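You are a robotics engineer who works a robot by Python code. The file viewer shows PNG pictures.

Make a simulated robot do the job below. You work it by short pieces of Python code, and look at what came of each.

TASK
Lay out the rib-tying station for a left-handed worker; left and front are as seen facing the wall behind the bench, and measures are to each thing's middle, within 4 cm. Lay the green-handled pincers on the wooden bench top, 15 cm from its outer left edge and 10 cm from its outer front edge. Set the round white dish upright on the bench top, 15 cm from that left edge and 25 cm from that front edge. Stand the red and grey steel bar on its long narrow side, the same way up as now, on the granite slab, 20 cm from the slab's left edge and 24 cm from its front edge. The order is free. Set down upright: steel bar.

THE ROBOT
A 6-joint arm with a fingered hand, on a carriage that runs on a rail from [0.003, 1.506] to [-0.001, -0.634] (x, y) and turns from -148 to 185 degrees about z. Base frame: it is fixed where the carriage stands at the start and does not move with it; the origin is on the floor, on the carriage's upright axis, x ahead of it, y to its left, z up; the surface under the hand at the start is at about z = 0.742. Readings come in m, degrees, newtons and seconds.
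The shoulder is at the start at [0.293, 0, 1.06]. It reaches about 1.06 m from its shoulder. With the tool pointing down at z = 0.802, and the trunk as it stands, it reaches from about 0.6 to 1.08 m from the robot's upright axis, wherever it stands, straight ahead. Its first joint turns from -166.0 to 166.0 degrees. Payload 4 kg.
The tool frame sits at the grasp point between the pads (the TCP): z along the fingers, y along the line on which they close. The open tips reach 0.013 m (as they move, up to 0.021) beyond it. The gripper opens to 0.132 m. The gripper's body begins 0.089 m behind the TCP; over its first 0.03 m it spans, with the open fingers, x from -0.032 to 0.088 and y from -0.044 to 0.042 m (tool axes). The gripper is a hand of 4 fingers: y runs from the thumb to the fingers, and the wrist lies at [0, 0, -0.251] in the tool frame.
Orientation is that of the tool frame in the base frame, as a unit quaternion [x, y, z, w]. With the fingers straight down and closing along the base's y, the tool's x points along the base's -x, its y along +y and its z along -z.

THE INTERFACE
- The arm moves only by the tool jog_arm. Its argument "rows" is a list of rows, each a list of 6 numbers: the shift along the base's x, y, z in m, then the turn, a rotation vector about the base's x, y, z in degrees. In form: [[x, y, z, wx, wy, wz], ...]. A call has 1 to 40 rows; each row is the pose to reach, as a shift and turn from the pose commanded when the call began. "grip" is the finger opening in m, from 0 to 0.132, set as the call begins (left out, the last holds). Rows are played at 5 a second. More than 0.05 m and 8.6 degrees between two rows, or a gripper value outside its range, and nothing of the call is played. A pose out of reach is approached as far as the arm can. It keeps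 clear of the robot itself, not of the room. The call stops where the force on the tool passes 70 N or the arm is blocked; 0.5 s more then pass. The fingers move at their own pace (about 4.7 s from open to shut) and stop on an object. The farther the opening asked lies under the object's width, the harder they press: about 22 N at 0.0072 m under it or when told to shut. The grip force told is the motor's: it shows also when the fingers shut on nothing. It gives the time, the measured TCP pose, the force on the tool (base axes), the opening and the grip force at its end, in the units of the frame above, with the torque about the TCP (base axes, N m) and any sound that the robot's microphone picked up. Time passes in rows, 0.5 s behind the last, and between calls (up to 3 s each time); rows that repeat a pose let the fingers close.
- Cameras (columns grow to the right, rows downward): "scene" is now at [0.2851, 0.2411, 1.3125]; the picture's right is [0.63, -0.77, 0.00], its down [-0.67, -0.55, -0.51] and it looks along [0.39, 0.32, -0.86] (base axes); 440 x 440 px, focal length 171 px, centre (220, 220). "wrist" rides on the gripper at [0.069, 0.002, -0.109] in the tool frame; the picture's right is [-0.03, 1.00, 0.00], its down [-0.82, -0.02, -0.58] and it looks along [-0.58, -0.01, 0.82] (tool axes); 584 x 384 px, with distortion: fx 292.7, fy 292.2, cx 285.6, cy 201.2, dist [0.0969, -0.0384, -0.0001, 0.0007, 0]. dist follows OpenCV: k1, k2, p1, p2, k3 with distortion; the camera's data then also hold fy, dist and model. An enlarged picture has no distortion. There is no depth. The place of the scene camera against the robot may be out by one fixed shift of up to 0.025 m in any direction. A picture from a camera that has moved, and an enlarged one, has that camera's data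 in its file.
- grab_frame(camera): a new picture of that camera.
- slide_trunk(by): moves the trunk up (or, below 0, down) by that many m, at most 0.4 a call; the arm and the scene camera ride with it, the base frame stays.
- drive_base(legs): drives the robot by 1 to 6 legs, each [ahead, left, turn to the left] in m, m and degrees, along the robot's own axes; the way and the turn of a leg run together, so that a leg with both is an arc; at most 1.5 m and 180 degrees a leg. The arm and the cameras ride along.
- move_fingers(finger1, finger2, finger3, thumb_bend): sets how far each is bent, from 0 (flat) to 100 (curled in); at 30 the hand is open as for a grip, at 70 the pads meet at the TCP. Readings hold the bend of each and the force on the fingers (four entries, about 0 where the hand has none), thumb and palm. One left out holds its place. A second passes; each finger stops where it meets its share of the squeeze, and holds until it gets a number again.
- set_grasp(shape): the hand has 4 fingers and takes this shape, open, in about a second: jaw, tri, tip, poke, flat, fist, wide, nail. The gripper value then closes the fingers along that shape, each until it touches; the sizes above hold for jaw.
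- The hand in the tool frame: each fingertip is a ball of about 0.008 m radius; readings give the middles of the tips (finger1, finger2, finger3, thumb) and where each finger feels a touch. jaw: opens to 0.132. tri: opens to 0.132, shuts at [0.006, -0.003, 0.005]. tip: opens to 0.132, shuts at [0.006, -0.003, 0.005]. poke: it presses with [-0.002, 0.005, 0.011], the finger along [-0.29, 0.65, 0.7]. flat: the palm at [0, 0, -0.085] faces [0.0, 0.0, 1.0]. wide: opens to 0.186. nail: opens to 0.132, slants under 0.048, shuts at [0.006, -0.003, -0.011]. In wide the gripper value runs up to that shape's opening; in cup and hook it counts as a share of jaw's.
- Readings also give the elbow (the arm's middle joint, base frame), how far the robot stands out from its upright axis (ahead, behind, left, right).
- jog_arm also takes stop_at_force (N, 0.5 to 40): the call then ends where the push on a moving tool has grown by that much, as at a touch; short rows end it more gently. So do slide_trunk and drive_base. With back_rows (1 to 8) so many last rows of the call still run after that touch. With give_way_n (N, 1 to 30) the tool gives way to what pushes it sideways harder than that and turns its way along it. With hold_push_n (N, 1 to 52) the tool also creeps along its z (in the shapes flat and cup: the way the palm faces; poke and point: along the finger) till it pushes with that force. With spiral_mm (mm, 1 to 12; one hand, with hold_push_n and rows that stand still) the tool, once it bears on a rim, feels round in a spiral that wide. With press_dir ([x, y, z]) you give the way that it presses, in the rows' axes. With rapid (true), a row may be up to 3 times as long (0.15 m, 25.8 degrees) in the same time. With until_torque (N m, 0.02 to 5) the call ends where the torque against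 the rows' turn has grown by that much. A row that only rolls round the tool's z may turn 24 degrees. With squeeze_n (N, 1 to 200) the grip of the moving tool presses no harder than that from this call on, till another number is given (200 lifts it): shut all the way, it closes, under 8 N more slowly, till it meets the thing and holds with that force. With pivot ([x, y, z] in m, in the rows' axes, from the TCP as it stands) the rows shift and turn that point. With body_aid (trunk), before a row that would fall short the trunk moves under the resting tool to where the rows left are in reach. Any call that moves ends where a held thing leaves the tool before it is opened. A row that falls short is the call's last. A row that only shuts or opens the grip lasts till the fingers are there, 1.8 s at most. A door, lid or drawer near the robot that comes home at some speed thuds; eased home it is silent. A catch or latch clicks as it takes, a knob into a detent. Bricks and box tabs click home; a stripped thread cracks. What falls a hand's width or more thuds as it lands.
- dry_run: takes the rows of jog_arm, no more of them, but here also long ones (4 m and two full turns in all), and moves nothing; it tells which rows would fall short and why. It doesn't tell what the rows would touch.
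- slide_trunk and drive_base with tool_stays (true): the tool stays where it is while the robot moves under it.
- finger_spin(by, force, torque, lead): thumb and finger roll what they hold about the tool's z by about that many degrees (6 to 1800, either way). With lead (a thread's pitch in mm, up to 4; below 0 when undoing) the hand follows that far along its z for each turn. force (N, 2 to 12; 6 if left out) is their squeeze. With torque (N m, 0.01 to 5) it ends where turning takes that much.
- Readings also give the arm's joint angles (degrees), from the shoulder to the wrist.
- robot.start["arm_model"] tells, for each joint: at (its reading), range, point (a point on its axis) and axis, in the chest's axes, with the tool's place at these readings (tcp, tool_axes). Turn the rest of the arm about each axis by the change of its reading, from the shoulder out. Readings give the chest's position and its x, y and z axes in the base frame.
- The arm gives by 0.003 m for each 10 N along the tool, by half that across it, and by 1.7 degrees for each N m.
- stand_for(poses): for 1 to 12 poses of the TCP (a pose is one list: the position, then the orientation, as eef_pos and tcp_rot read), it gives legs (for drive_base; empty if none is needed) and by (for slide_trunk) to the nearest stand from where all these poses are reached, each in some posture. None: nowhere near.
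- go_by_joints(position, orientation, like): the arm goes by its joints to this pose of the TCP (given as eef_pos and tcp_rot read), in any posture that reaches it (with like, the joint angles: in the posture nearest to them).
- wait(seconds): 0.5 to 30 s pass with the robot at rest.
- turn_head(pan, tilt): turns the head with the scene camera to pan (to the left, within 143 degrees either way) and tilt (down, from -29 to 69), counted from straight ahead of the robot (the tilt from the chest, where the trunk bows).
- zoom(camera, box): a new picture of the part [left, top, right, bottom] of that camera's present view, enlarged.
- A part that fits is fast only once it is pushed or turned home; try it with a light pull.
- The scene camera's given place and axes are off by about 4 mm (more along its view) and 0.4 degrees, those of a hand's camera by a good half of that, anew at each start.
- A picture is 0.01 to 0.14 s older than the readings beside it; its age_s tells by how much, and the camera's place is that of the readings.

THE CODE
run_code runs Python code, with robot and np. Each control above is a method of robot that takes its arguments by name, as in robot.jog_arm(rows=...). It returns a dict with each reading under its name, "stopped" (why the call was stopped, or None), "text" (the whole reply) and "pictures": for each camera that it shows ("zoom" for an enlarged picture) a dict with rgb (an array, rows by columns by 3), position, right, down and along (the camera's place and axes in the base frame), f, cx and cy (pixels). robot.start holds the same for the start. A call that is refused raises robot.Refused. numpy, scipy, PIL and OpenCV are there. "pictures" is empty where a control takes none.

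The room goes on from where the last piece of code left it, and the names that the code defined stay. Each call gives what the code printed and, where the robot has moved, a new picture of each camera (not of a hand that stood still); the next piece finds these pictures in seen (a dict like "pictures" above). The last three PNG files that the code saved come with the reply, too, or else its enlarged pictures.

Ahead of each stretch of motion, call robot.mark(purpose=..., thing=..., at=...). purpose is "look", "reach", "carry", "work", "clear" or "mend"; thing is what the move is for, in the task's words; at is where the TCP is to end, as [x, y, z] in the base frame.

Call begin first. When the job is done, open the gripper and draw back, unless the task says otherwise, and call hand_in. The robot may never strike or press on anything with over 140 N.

Request:
begin()

```text
The code runs in /workdir/runs/start0.
time: 0.0
eef_pos: [0.7413, -0.1063, 1.0167]
tcp_rot: [0.001, 1.0, 0.0, 0.0]
force: [-1.4, -0.3, 0.6]
moment: [-0.03, 0.01, 0.0]
grip_width: 0.132
grip_force: 0.2
shape: jaw
bend: [30.0, 30.0, 30.0, 30.0]
finger forces: [0.0, 0.0, 0.0, 0.0, 0.0, 0.0]
fingertips: [[0.0185, 0.0743, 0.0055], [-0.0184, 0.0739, 0.0048], [-0.0176, -0.0745, 0.0056], [0.0178, -0.0735, 0.0052]]
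joint angles: [13.3, 13.4, 0.0, 113.9, 0.0, 52.8, -103.3]
elbow: [0.4269, -0.0318, 1.4621]
trunk travel left (down, up): [-0.375, 0.253]
robot x, y, heading: [0.0003, -0.0023, 0.0]
stands out: [0.797, 0.3, 1.736, 0.865]
chest position: [0.2924, -0.0002, 1.0598]
chest axes: [[1.0, 0.0, 0.0], [0.0, 1.0, 0.0], [0.0, 0.0, 1.0]]
head pan, tilt: [39.4, 59.6]
at 0 s; pictures: scene, wrist
```

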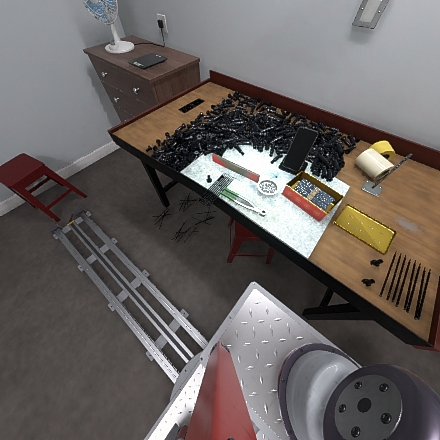

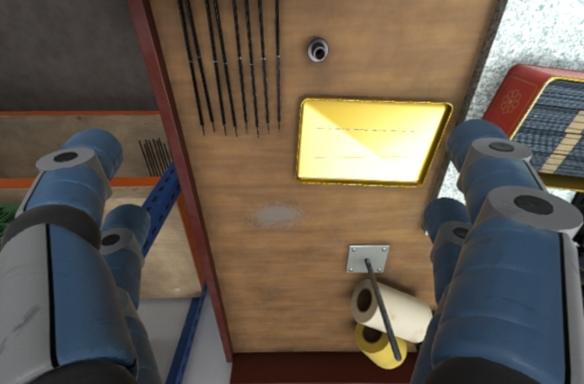

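```python
import numpy as np
from PIL import Image
print(robot.start.keys())
for k,v in robot.start['pictures'].items():
    print(k,{a:b for a,b in v.items() if a!='rgb'})
print(robot.start['arm_model'])
z1=robot.zoom(camera='scene',box=[180,130,300,250])
z2=robot.zoom(camera='scene',box=[100,60,240,200])
z3=robot.zoom(camera='scene',box=[100,40,440,380])
for i,z in enumerate([z1,z2,z3]):
    p=z['pictures']['zoom']; print(p['rgb'].shape,{a:b for a,b in p.items() if a!='rgb'})
```

```text
dict_keys(['stopped', 'text', 'time', 'eef_pos', 'tcp_rot', 'force', 'moment', 'grip_width', 'grip_force', 'shape', 'bend', 'finger forces', 'fingertips', 'joint angles', 'elbow', 'trunk travel left (down, up)', 'robot x, y, heading', 'stands out', 'chest position', 'chest axes', 'head pan, tilt', 'pictures', 'arm_model'])
scene {'position': array([0.2851, 0.2411, 1.3125]), 'right': array([ 0.6346, -0.7729,  0.    ]), 'down': array([-0.6664, -0.5471, -0.5065]), 'along': array([ 0.3915,  0.3214, -0.8622]), 'f': 170.6, 'cx': 220.0, 'cy': 220.0, 'age_s': 0.055}
wrist {'position': array([ 0.6715, -0.105 ,  1.1256]), 'right': array([2.630e-02, 9.997e-01, 4.000e-04]), 'down': array([ 0.8154, -0.0217,  0.5785]), 'along': array([ 0.5783, -0.0149, -0.8156]), 'f': 292.7, 'cx': 285.6, 'cy': 201.2, 'fy': 292.2, 'dist': array([ 0.0969, -0.0384, -0.0001,  0.0007,  0.    ]), 'model': 'radial', 'age_s': 0.037}
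{'at': [13.33, 13.39, 0.0, 113.85, -0.01, 52.76, -103.33], 'range': [[-164.0, 164.0], [-84.0, 118.0], [0.0, 0.0], [2.0, 147.0], [-164.0, 164.0], [-115.0, 115.0], [-172.0, 172.0]], 'point': [[0.0, 0.0, -0.1625], [0.0, 0.0, 0.0], [0.0287, -0.0068, 0.1237], [0.1334, -0.0316, 0.4032], [0.2502, -0.0593, 0.3623], [0.4483, -0.1062, 0.2076], [0.4483, -0.1062, 0.1376]], 'axis': [[0.0, 0.0, -1.0], [0.2305, 0.9731, 0.0], [0.0, 0.0, 0.0], [0.2305, 0.9731, 0.0], [0.7747, -0.1835, -0.6051], [0.2304, 0.9731, -0.0001], [0.0, -0.0001, -1.0]], 'slides': [False, False, False, False, False, False, False], 'tcp': [0.4483, -0.1062, -0.0438], 'tool_axes': [[-1.0, -0.0001, 0.0], [-0.0001, 1.0, -0.0001], [0.0, -0.0001, -1.0]]}
(440, 440, 3) {'position': array([0.2851, 0.2411, 1.3125]), 'right': array([ 0.6346, -0.7729,  0.    ]), 'down': array([-0.6664, -0.5471, -0.5065]), 'along': array([ 0.3915,  0.3214, -0.8622]), 'f': 625.5, 'cx': 146.7, 'cy': 330.0, 'age_s': 0.055}
(440, 440, 3) {'position': array([0.2851, 0.2411, 1.3125]), 'right': array([ 0.6346, -0.7729,  0.    ]), 'down': array([-0.6664, -0.5471, -0.5065]), 'along': array([ 0.3915,  0.3214, -0.8622]), 'f': 536.2, 'cx': 377.1, 'cy': 502.9, 'age_s': 0.055}
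(440, 440, 3) {'position': array([0.2851, 0.2411, 1.3125]), 'right': array([ 0.6346, -0.7729,  0.    ]), 'down': array([-0.6664, -0.5471, -0.5065]), 'along': array([ 0.3915,  0.3214, -0.8622]), 'f': 220.8, 'cx': 155.3, 'cy': 232.9, 'age_s': 0.055}
at 0 s; pictures: 002_zoom.png, 003_zoom.png, 004_zoom.png
```

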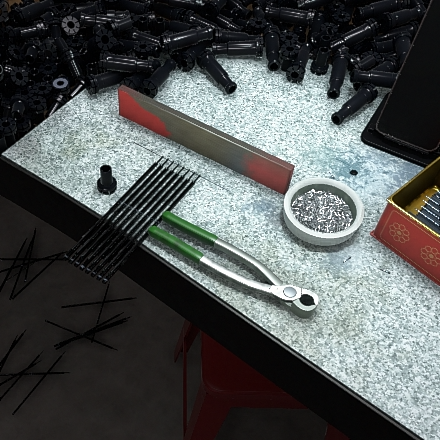

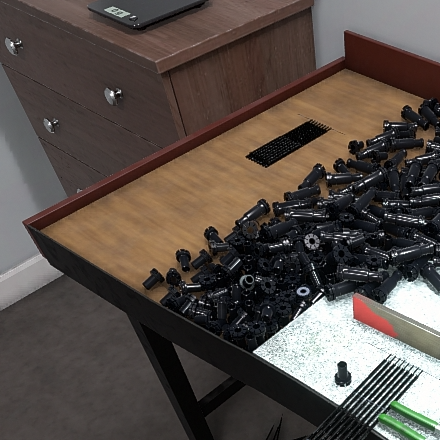

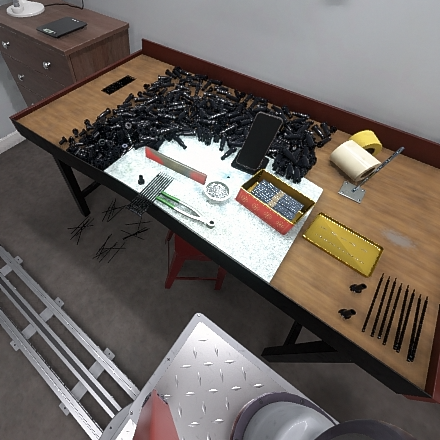

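```python
import cv2
def ray(p,u,v):
    if 'dist' in p and p['dist'] is not None:
        K=np.array([[p['f'],0,p['cx']],[0,p.get('fy',p['f']),p['cy']],[0,0,1]])
        x,y=cv2.undistortPoints(np.array([[[u,v]]],float),K,np.array(p['dist']))[0,0]
    else:
        x=(u-p['cx'])/p['f'];y=(v-p['cy'])/p['f']
    d=p['along']+x*p['right']+y*p['down']
    return np.array(p['position']),d/np.linalg.norm(d)
def hit(p,u,v,z):
    o,d=ray(p,u,v); return o+d*(z-o[2])/d[2]
def proj(p,P):
    P=np.atleast_2d(np.array(P,float))-p['position']
    c=np.stack([P@p['right'],P@p['down'],P@p['along']],1)
    x=c[:,0]/c[:,2];y=c[:,1]/c[:,2]
    if 'dist' in p and p['dist'] is not None:
        k1,k2,p1,p2,k3=p['dist'];r=x*x+y*y;k=1+k1*r+k2*r*r+k3*r**3
        x,y=x*k+2*p1*x*y+p2*(r+2*x*x),y*k+p1*(r+2*y*y)+2*p2*x*y
    return np.stack([x*p['f']+p['cx'],y*p.get('fy',p['f'])+p['cy']],1)
def tri(obs):
    A=np.zeros((3,3));b=np.zeros(3)
    R=[ray(*o) for o in obs]
    for o,d in R:
        M=np.eye(3)-np.outer(d,d);A+=M;b+=M@o
    X=np.linalg.solve(A,b)
    return X,[round(float(np.linalg.norm(np.cross(X-o,d))),4) for o,d in R]
def Z(cam,box,name=None,s=2):
    p=robot.zoom(camera=cam,box=box)['pictures']['zoom']
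    if name: save(p,name,s)
    return p
def save(p,name,s=2):
    im=Image.fromarray(p['rgb']); im.resize((im.width*s,im.height*s),Image.LANCZOS).save(name)
def ortho(p,x0,x1,y0,y1,z,res=0.001,name=None,grid=0.05):
    # image: up = +x, left = +y
    xs=np.arange(x1,x0,-res);ys=np.arange(y1,y0,-res)
    X,Y=np.meshgrid(xs,ys,indexing='ij')
    uv=proj(p,np.stack([X.ravel(),Y.ravel(),np.full(X.size,z)],1)).astype(np.float32)
    im=cv2.remap(p['rgb'],uv[:,0].reshape(X.shape)-0.5,uv[:,1].reshape(X.shape)-0.5,cv2.INTER_CUBIC)
    im=np.ascontiguousarray(im)
    if grid:
        ov=im.copy()
        for x in np.arange(np.ceil(x0/grid)*grid,x1,grid):
            r=int(round((x1-x)/res));cv2.line(ov,(0,r),(im.shape[1],r),(0,255,255),1);cv2.putText(ov,'%.2f'%x,(0,r-2),0,0.4,(255,0,255),1)
        for y in np.arange(np.ceil(y0/grid)*grid,y1,grid):
            c=int(round((y1-y)/res));cv2.line(ov,(c,0),(c,im.shape[0]),(0,255,255),1);cv2.putText(ov,'%.2f'%y,(c+2,12),0,0.4,(255,0,255),1)
        im=cv2.addWeighted(im,0.45,ov,0.55,0)
    if name: Image.fromarray(im).save(name)
    return im
np.set_printoptions(precision=4,suppress=True)
S0=robot.start['pictures']['scene'];W0=robot.start['pictures']['wrist']
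A1=Z('scene',[200,145,280,225],'a1.png')
A2=Z('scene',[100,90,190,180],'a2.png')
A3=Z('scene',[275,185,365,275],'a3.png')
```

```text
at 0 s; pictures: a1.png, a2.png, a3.png
```

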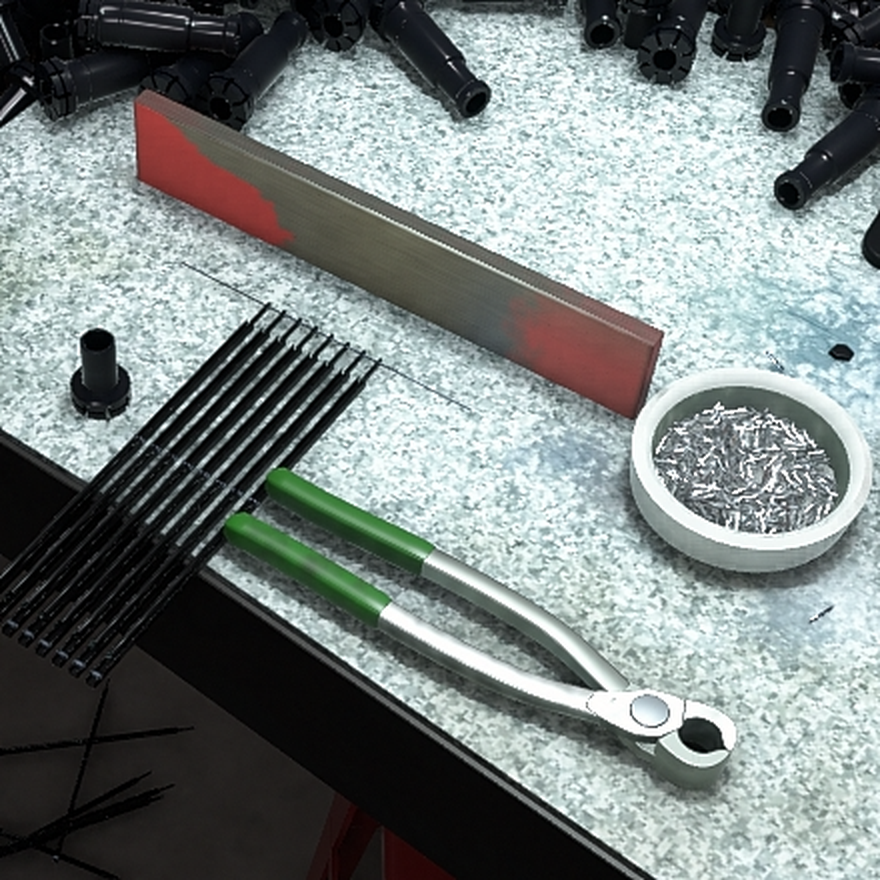

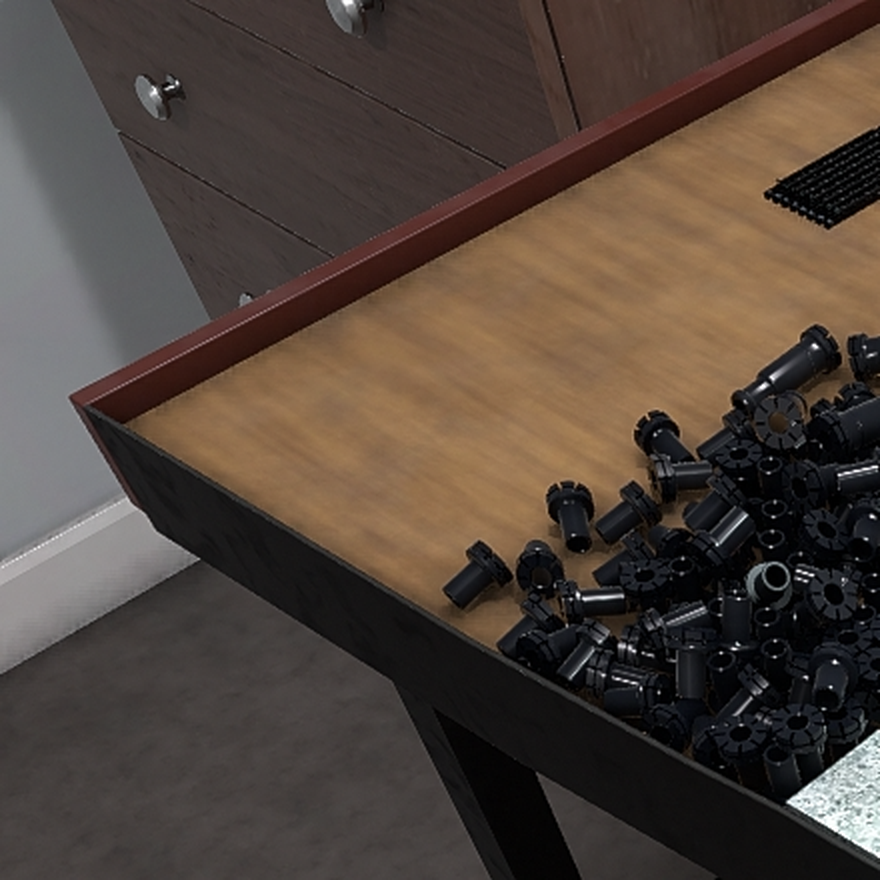

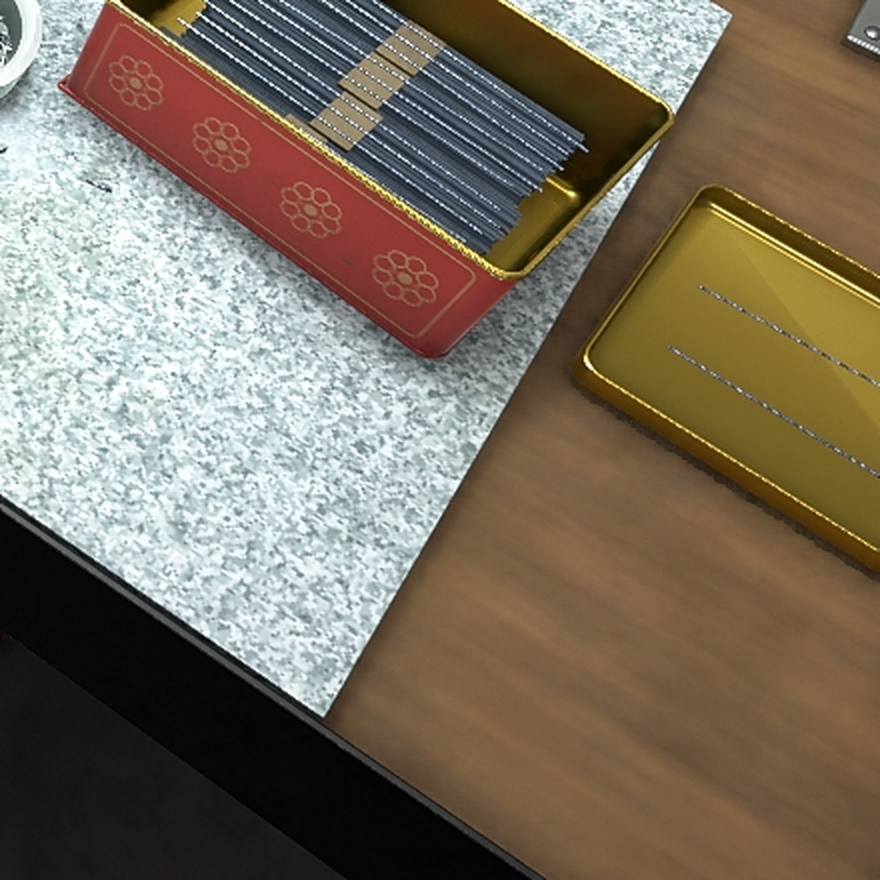

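```python
B=Z('scene',[170,120,370,270])
print(B['rgb'].shape)
ortho(B,0.5,1.1,0.0,0.85,0.762,name='o1.png')
ortho(W0,0.55,1.25,-0.4,0.3,0.742,name='o2.png')
C=Z('scene',[290,130,440,340])
ortho(C,0.55,1.25,-0.4,0.3,0.742,name='o3.png')
```

```text
(440, 440, 3)
at 0 s; pictures: o1.png, o2.png, o3.png
```

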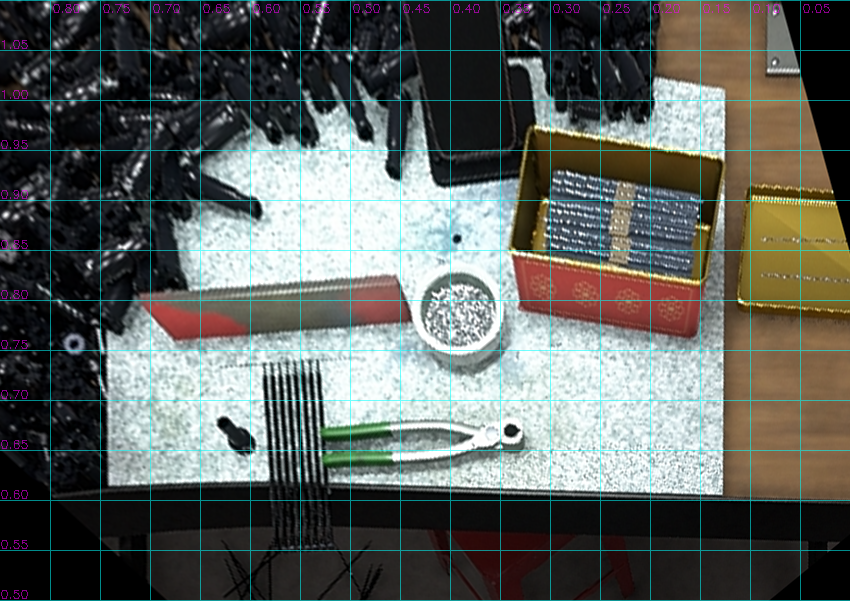

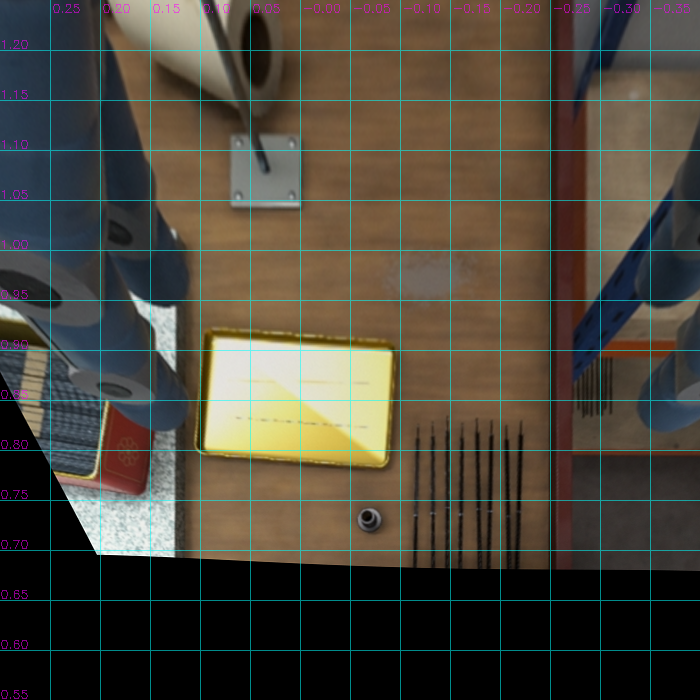

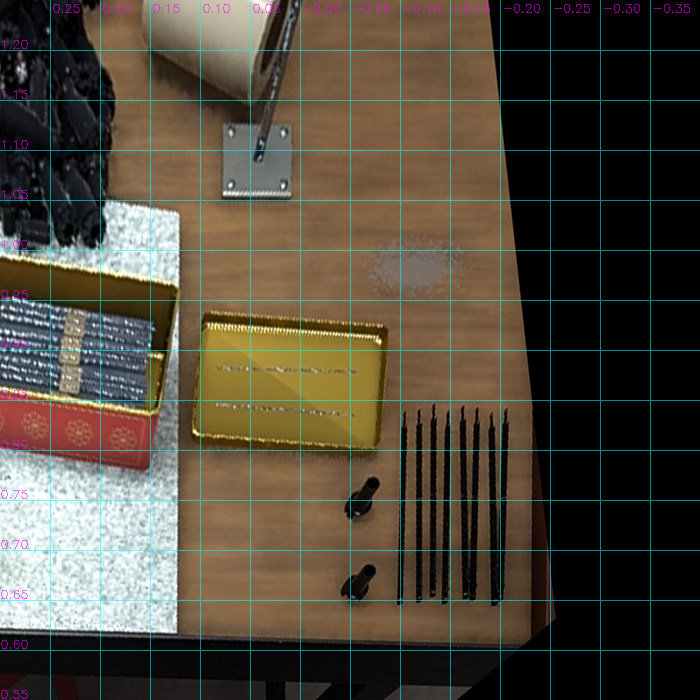

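```python
for z in (0.762,0.77):
    print('corner',hit(A2,70/2,398/2,z),'left rim',hit(A2,830/2,2/2,z),'slab corner',hit(A2,786/2,803/2,z),'slab right',hit(A3,325/2,716/2,z),hit(A3,732/2,14/2,z))
print('inner',hit(A2,125/2,425/2,0.742),hit(A2,878/2,25/2,0.742))
from scipy.spatial.transform import Rotation as Rot
R0=Rot.from_quat([0,1,0,0])
def q(yaw): return (Rot.from_euler('z',yaw,degrees=True)*R0).as_quat()
P=[[0.645,0.42,0.775],[0.77,0.38,0.775],[0.765,0.545,0.79],[0.84,0.535,0.79],[0.70,1.05,0.755],[0.85,1.05,0.755],[0.70,1.05,0.9],[0.645,0.42,0.9]]
print(robot.stand_for(poses=[list(p)+list(q(-90)) for p in P])['text'])
```

```text
corner [0.5807 1.2729 0.762 ] left rim [1.1717 1.2765 0.762 ] slab corner [0.6148 0.7415 0.762 ] slab right [0.6069 0.1277 0.762 ] [1.0112 0.1261 0.762 ]
corner [0.5764 1.2579 0.77  ] left rim [1.1588 1.2615 0.77  ] slab corner [0.61   0.7342 0.77  ] slab right [0.6023 0.1293 0.77  ] [1.0006 0.1277 0.77  ]
inner [0.5968 1.2636 0.742 ] [1.2014 1.2635 0.742 ]
legs: [[0.0017, 0.7478, 0.0]]
by: 0.0
at 0 s; pictures: scene, wrist
```

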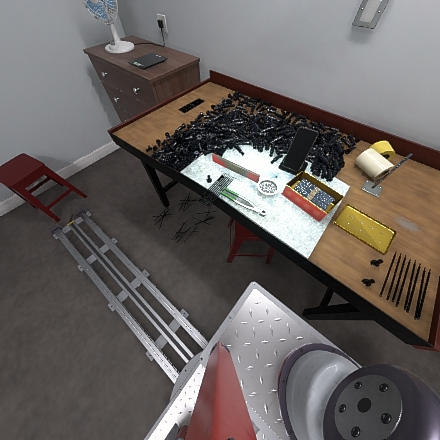

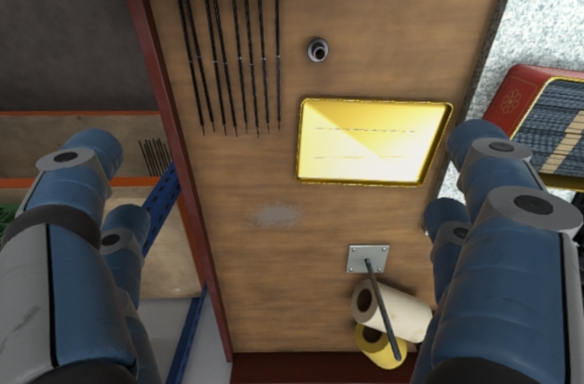

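```python
A4=Z('scene',[240,160,300,220],'a4.png')
A5=Z('scene',[195,165,255,225],'a5.png')
A6=Z('scene',[190,120,270,200],'a6.png')
A7=Z('scene',[340,150,420,230])
A8=Z('scene',[360,240,440,320])
WZ1=Z('wrist',[280,170,480,302])
WZ2=Z('wrist',[160,20,360,152])
```

```text
at 0 s; pictures: a4.png, a5.png, a6.png
```

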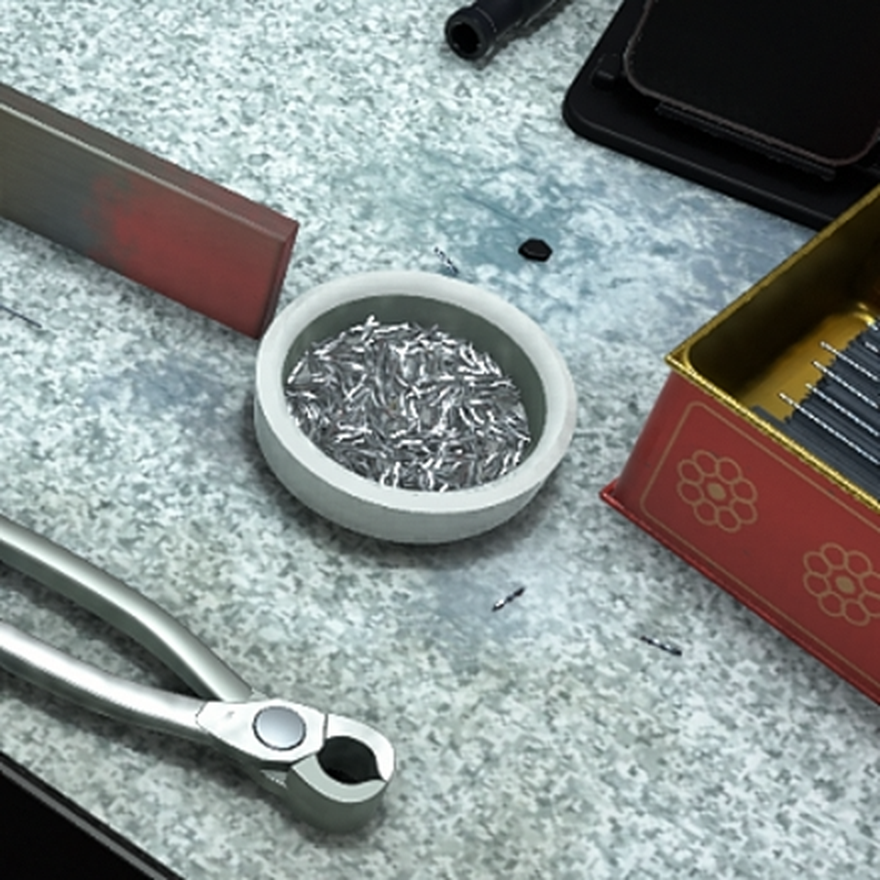

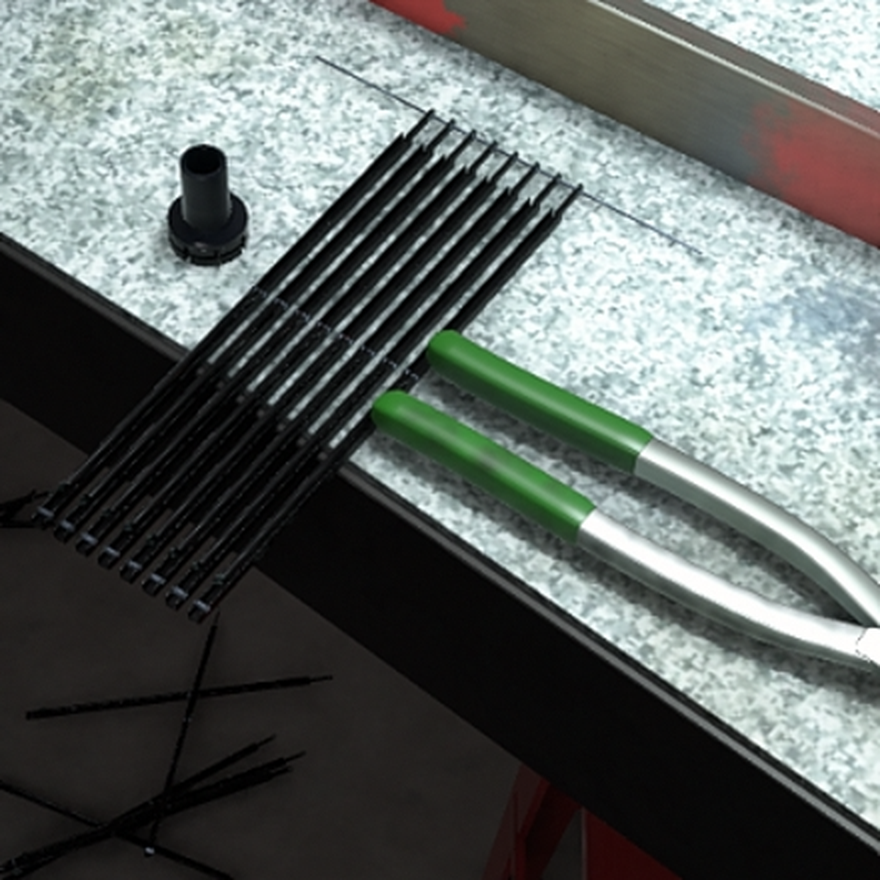

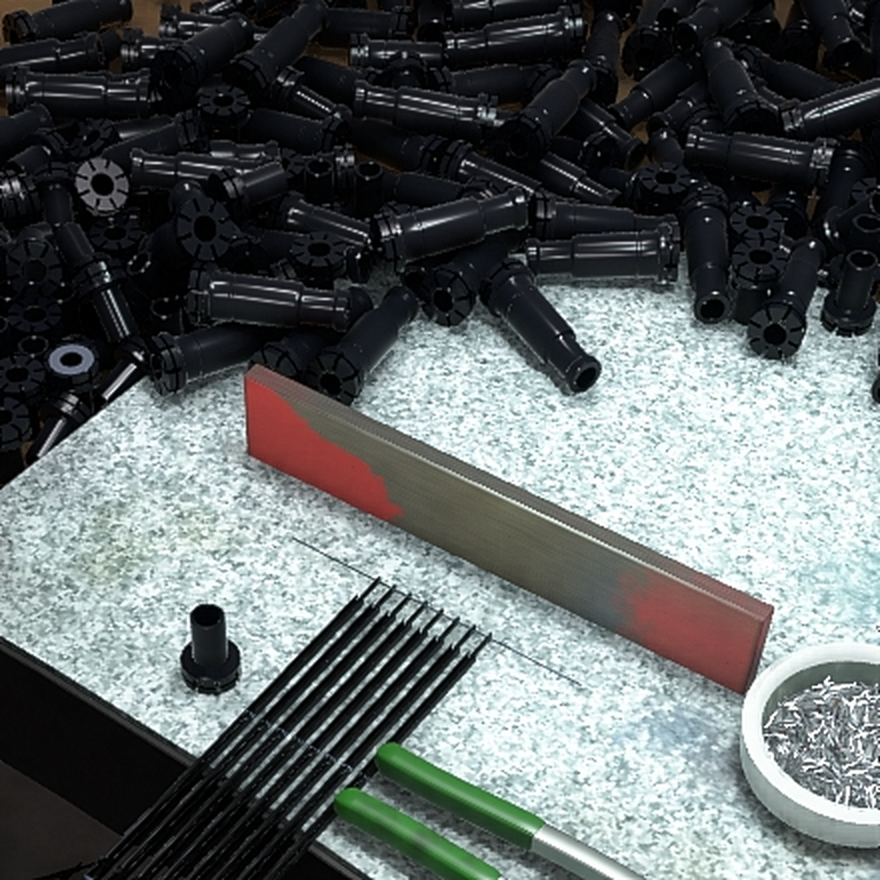

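```python
robot.mark(purpose='reach',thing='green-handled pincers',at=[0.743,0.642,1.017])
r=robot.drive_base(legs=[[0.0017,0.7478,0.0]])
print(r['text'])
```

```text
time: 4.2
eef_pos: [0.7425, 0.6646, 1.0158]
tcp_rot: [0.0, 1.0, 0.0, 0.0]
force: [-0.3, -0.5, 0.6]
moment: [0.02, 0.02, 0.03]
grip_width: 0.132
grip_force: 0.1
shape: jaw
bend: [30.0, 30.0, 30.0, 30.0]
finger forces: [0.1, 0.0, 0.0, 0.1, 0.1, 0.0]
fingertips: [[0.0185, 0.0743, 0.0055], [-0.0184, 0.0739, 0.0048], [-0.0176, -0.0745, 0.0056], [0.0178, -0.0735, 0.0052]]
joint angles: [13.3, 13.4, 0.0, 113.9, 0.0, 52.8, -103.3]
elbow: [0.4253, 0.7386, 1.4628]
trunk travel left (down, up): [-0.375, 0.253]
robot x, y, heading: [0.0027, 0.7698, 0.1]
stands out: [0.797, 0.3, 0.967, 1.634]
chest position: [0.294, 0.7702, 1.0602]
chest axes: [[1.0, 0.0015, 0.0], [-0.0015, 1.0, 0.0], [0.0, 0.0, 1.0]]
head pan, tilt: [39.4, 59.6]
at 4 s; pictures: scene, wrist
```

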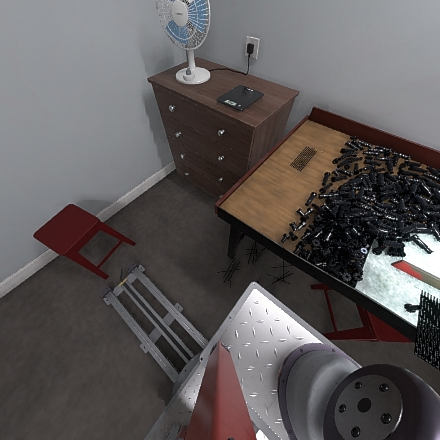

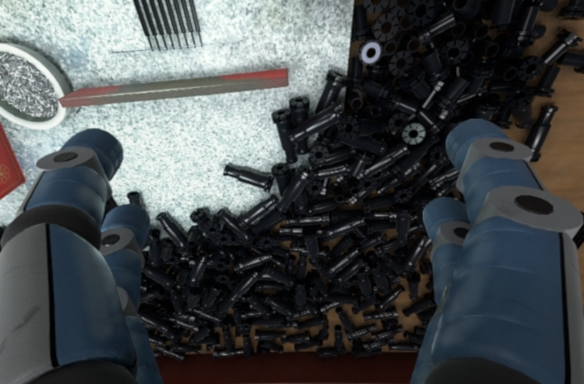

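```python
S1=seen['scene'];W1=seen['wrist']
B1=Z('scene',[205,165,305,265],'b1.png')
B2=Z('scene',[340,235,440,335],'b2.png')
B3=Z('wrist',[0,0,400,263],'b3.png')
```

```text
at 4 s; pictures: b1.png, b2.png, b3.png
```

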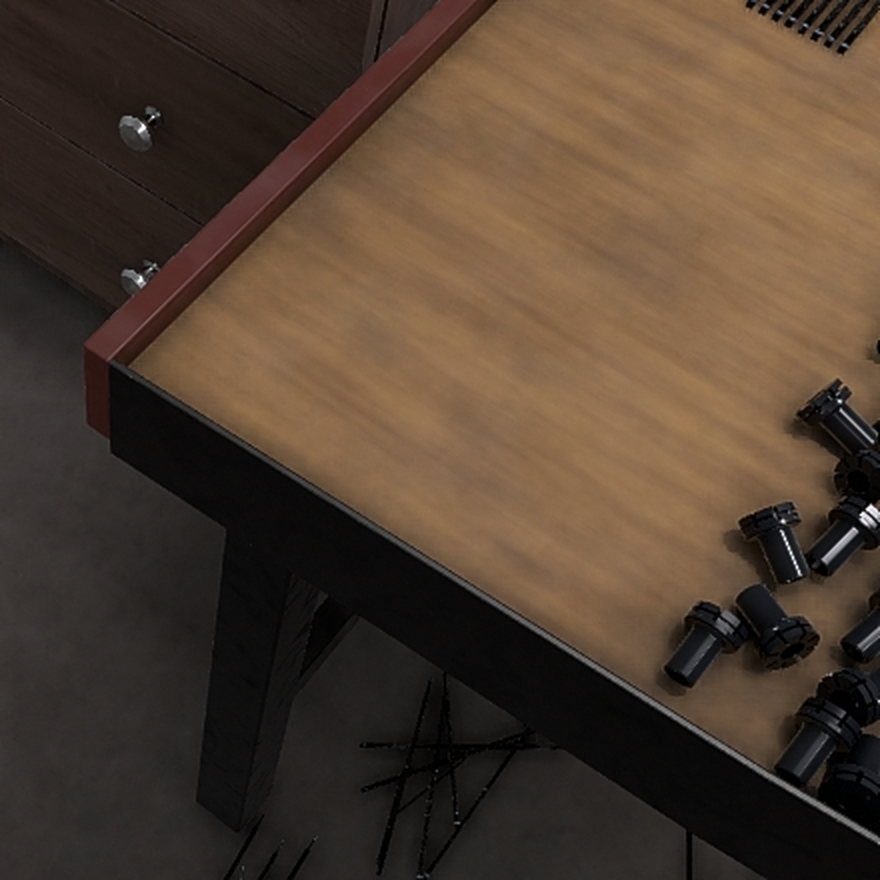

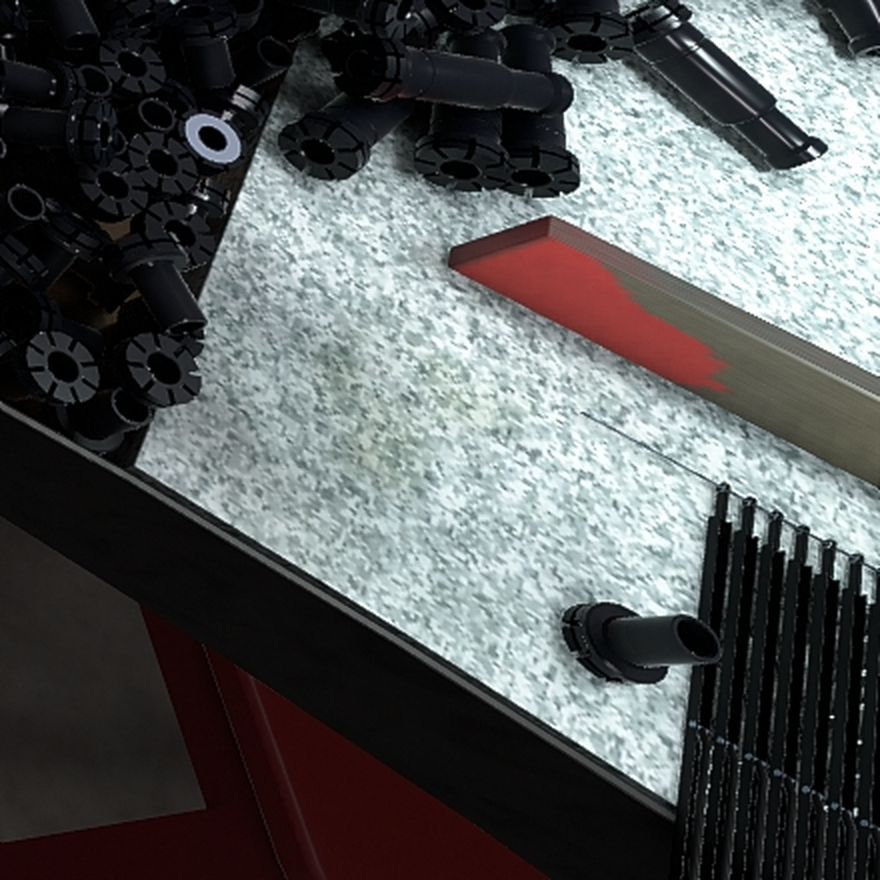

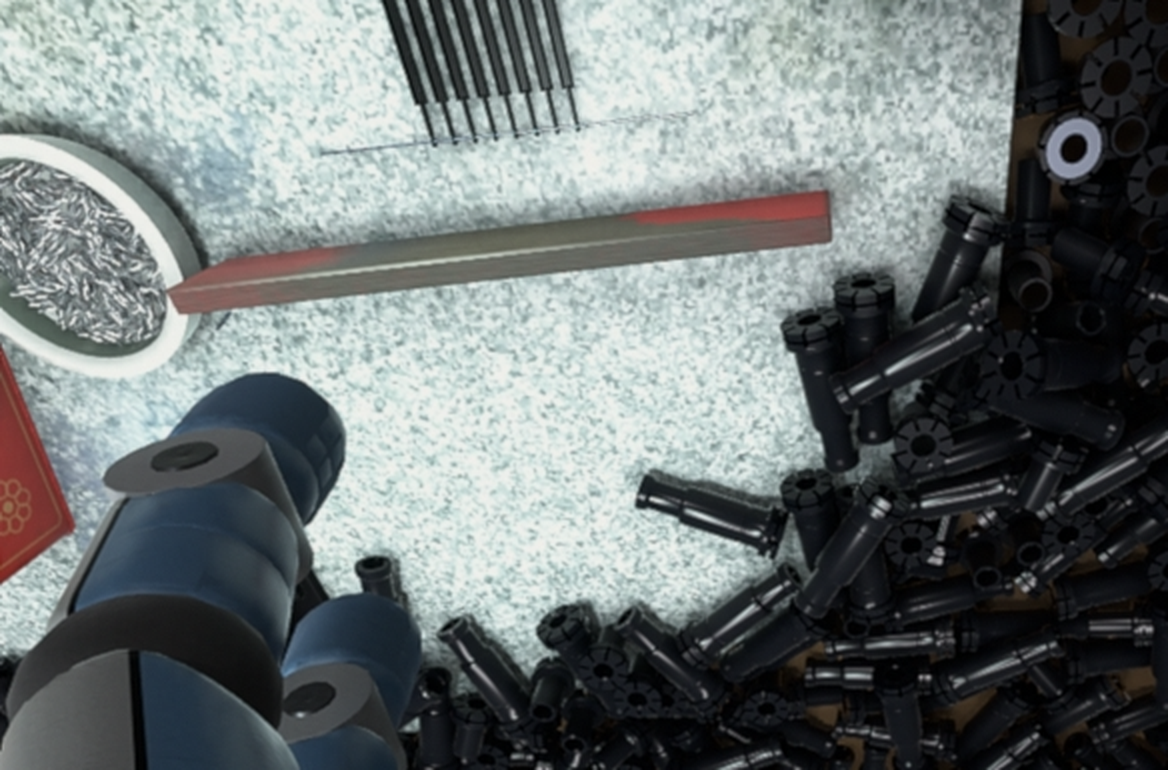

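```python
F={'barTLf':[(A1,135,100),(B2,549,235),(B3,830,216)],
'barTLb':[(A1,146,90),(B2,552,216),(B3,831,241)],
'barBLf':[(A1,138,179),(B2,449,266),(B3,828,191)],
'washer':[(A6,71,360),(B2,212,138),(B3,1073,147)],
'rib':[(A5,431,112),(B2,724,485),(B3,578,129)],
'slabc':[(A2,786,803),(B2,135,466)],
'benchc':[(A2,70,398),(B1,85,345)],
'wireL':[(A5,317,57),(B2,582,412)],
'barTRf':[(A1,655,345),(B3,167,291)],
'barTRb':[(A1,663,332),(B3,180,314)],
'barBRf':[(A1,634,419),(B3,228,258)],
'wireR':[(A5,700,253),(B3,320,154)]}
for k,o in F.items():
    o=[(p,u/2,v/2) for p,u,v in o]
    print(k,tri(o[:2]), hit(*o[2],tri(o[:2])[0][2]) if len(o)>2 else '')
save(A7,'a7.png');save(WZ1,'wz1.png')
```

```text
barTLf (array([0.7614, 0.6781, 0.7985]), [0.0014, 0.0014]) [0.7463 0.6663 0.7985]
barTLb (array([0.7693, 0.6788, 0.7985]), [0.0012, 0.0012]) [0.7548 0.6664 0.7985]
barBLf (array([0.7614, 0.6784, 0.7584]), [0.0012, 0.0012]) [0.7462 0.6657 0.7584]
washer (array([0.7471, 0.767 , 0.7707]), [0.0011, 0.0011]) [0.731  0.7552 0.7707]
rib (array([0.7375, 0.5878, 0.76  ]), [0.0012, 0.0012]) [0.7221 0.5733 0.76  ]
slabc (array([0.6163, 0.7452, 0.7574]), [0.0011, 0.0011]) 
benchc (array([0.5823, 1.2816, 0.7569]), [0.001, 0.001]) 
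wireL (array([0.7338, 0.6302, 0.7595]), [0.0012, 0.0012]) 
barTRf (array([0.7634, 0.433 , 0.8155]), [0.0022, 0.0022]) 
barTRb (array([0.7712, 0.4342, 0.8154]), [0.0018, 0.0018]) 
barBRf (array([0.7628, 0.4334, 0.7771]), [0.0025, 0.0025]) 
wireR (array([0.7267, 0.4831, 0.779 ]), [0.0018, 0.0018])
at 4 s; pictures: a7.png, wz1.png
```

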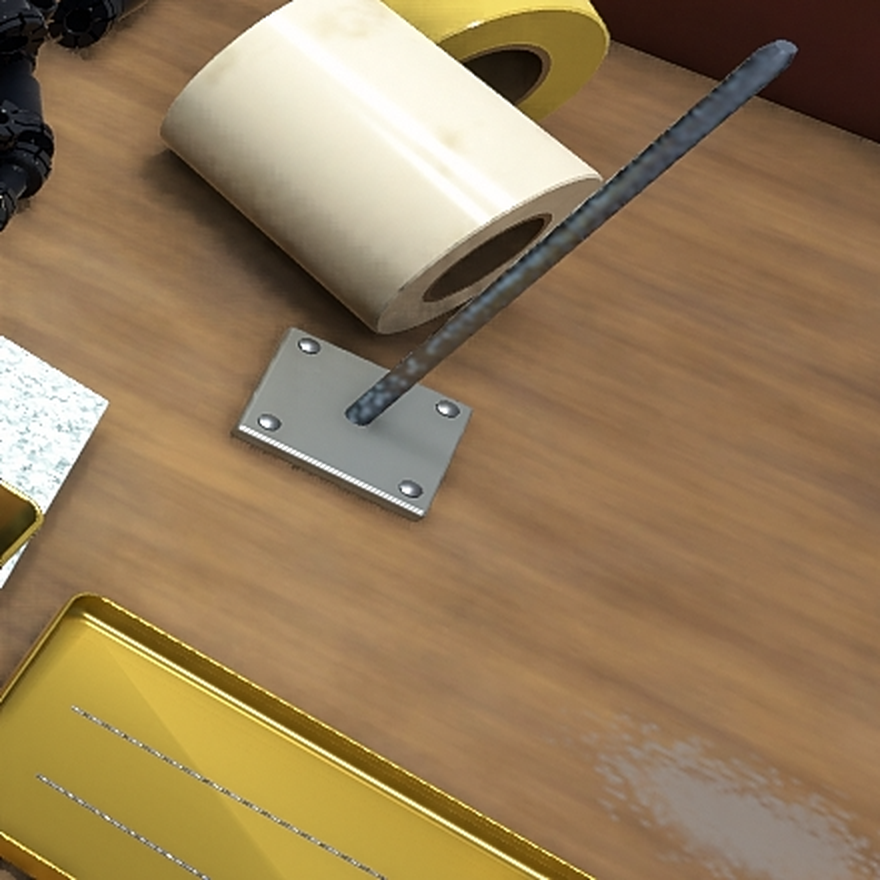

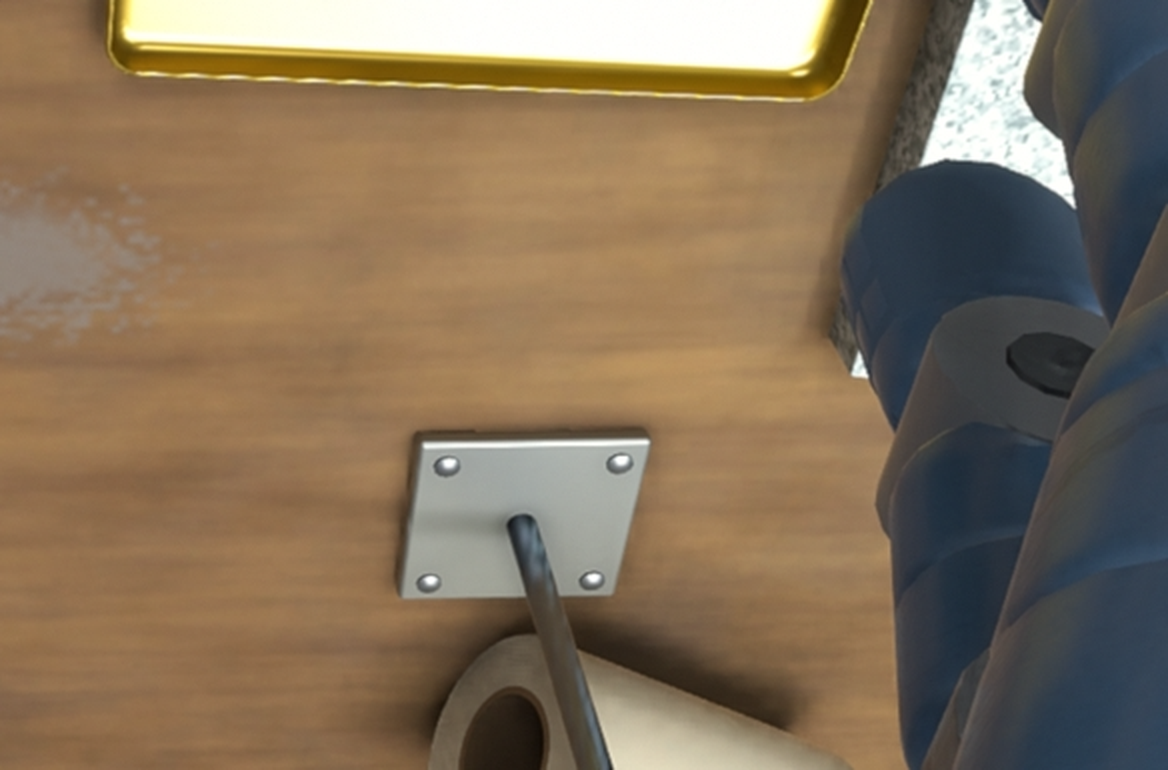

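```python
from scipy.optimize import least_squares
F.update({'r1':[(A7,268,422),(WZ1,619,463)],'r2':[(A7,410,489),(WZ1,446,466)],'r3':[(A7,447,409),(WZ1,428,582)],'r4':[(A7,308,346),(WZ1,591,580)],'slabBR':[(A7,108,402),(WZ1,851,376)]})
def isscene(p): return p['rgb'].shape[0]==440
def corr(p,x=None):
    x=CAL if x is None else x
    p=dict(p)
    M=np.stack([p['right'],p['down'],p['along']],1)
    if isscene(p):
        p['position']=p['position']+x[:3]; M=M@Rot.from_rotvec(x[3:6]).as_matrix()
    else:
        p['position']=p['position']+M@x[6:9]; M=M@Rot.from_rotvec(x[9:12]).as_matrix()
    p['right'],p['down'],p['along']=M.T
    return p
def res(x):
    out=[]
    for k,o in F.items():
        o=[(corr(p,x),u/2,v/2) for p,u,v in o]
        X,_=tri(o)
        for ob in o:
            oo,d=ray(*ob); out+=list(np.cross(X-oo,d)/0.001)
    out+=list(x[:3]/0.02)+list(x[3:6]/0.007)+list(x[6:9]/0.002)+list(x[9:12]/0.004)
    return np.array(out)
CAL=least_squares(res,np.zeros(12)).x;print(CAL)
for k,o in F.items(): print(k,tri([(corr(p),u/2,v/2) for p,u,v in o]))
```

```text
[-0.0148 -0.0114  0.006  -0.0033  0.0001 -0.0019  0.0001  0.0001  0.0001
 -0.0006 -0.      0.0002]
barTLf (array([0.7456, 0.666 , 0.8034]), [0.0003, 0.0003, 0.0004])
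barTLb (array([0.7537, 0.6665, 0.8033]), [0.0001, 0.0001, 0.0002])
barBLf (array([0.7456, 0.6659, 0.7633]), [0.0, 0.0, 0.0])
washer (array([0.7309, 0.7544, 0.7754]), [0.0001, 0.0003, 0.0003])
rib (array([0.7217, 0.5751, 0.7653]), [0.0001, 0.0002, 0.0003])
slabc (array([0.6004, 0.7324, 0.7622]), [0.0, 0.0])
benchc (array([0.5659, 1.2699, 0.7594]), [0.0001, 0.0001])
wireL (array([0.718 , 0.6177, 0.7647]), [0.0001, 0.0001])
barTRf (array([0.7651, 0.4265, 0.8043]), [0.0001, 0.0001])
barTRb (array([0.7732, 0.4278, 0.8042]), [0.0003, 0.0003])
barBRf (array([0.7645, 0.4267, 0.7644]), [0.0005, 0.0005])
wireR (array([0.7272, 0.478 , 0.766 ]), [0.0004, 0.0004])
r1 (array([1.0472, 0.0584, 0.7496]), [0.0, 0.0])
r2 (array([1.0469, 0.006 , 0.7498]), [0.0, 0.0])
r3 (array([1.0988, 0.0058, 0.7498]), [0.0002, 0.0002])
r4 (array([1.0994, 0.0581, 0.7494]), [0.0, 0.0])
slabBR (array([1.0028, 0.113 , 0.7612]), [0.0003, 0.0003])
at 4 s; pictures: none, as the robot has not moved
```

```python
ortho(corr(B3),0.68,1.0,0.33,0.8,0.763,res=0.0005,name='o1.png')
B4=Z('scene',[200,130,350,280])
ortho(corr(B4),0.53,1.05,0.85,1.32,0.742,res=0.0006,name='o2.png')
ortho(corr(A1),0.56,0.86,0.28,0.62,0.773,res=0.0004,name='o3.png',grid=0.02)
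for uv in [(85,345),(110,361),(300,482),(500,610),(700,738),(878,848),(437,1)]: print(hit(corr(B1),uv[0]/2,uv[1]/2,0.761))
for uv in [(2,408),(135,474),(400,643),(670,815)]: print(hit(corr(B2),uv[0]/2,uv[1]/2,0.762))
print('slab front',hit(corr(A5),350/2,461/2,0.763),hit(corr(A5),878/2,842/2,0.763),hit(corr(A3),325/2,716/2,0.763))
print('slab left',hit(corr(B3),1023/2,1/2,0.763),hit(corr(B3),1001/2,290/2,0.763))
```

```text
[0.5651 1.2691 0.761 ]
[0.5656 1.2547 0.761 ]
[0.5692 1.151  0.761 ]
[0.5724 1.0518 0.761 ]
[0.5754 0.9615 0.761 ]
[0.5792 0.8883 0.761 ]
[0.8534 1.2702 0.761 ]
[0.5903 0.775  0.762 ]
[0.5979 0.7314 0.762 ]
[0.6    0.6467 0.762 ]
[0.6021 0.5688 0.762 ]
slab front [0.604  0.5098 0.763 ] [0.5956 0.3279 0.763 ] [0.5941 0.1142 0.763 ]
slab left [0.6867 0.7339 0.763 ] [0.7849 0.7353 0.763 ]
at 4 s; pictures: o1.png, o2.png, o3.png
```

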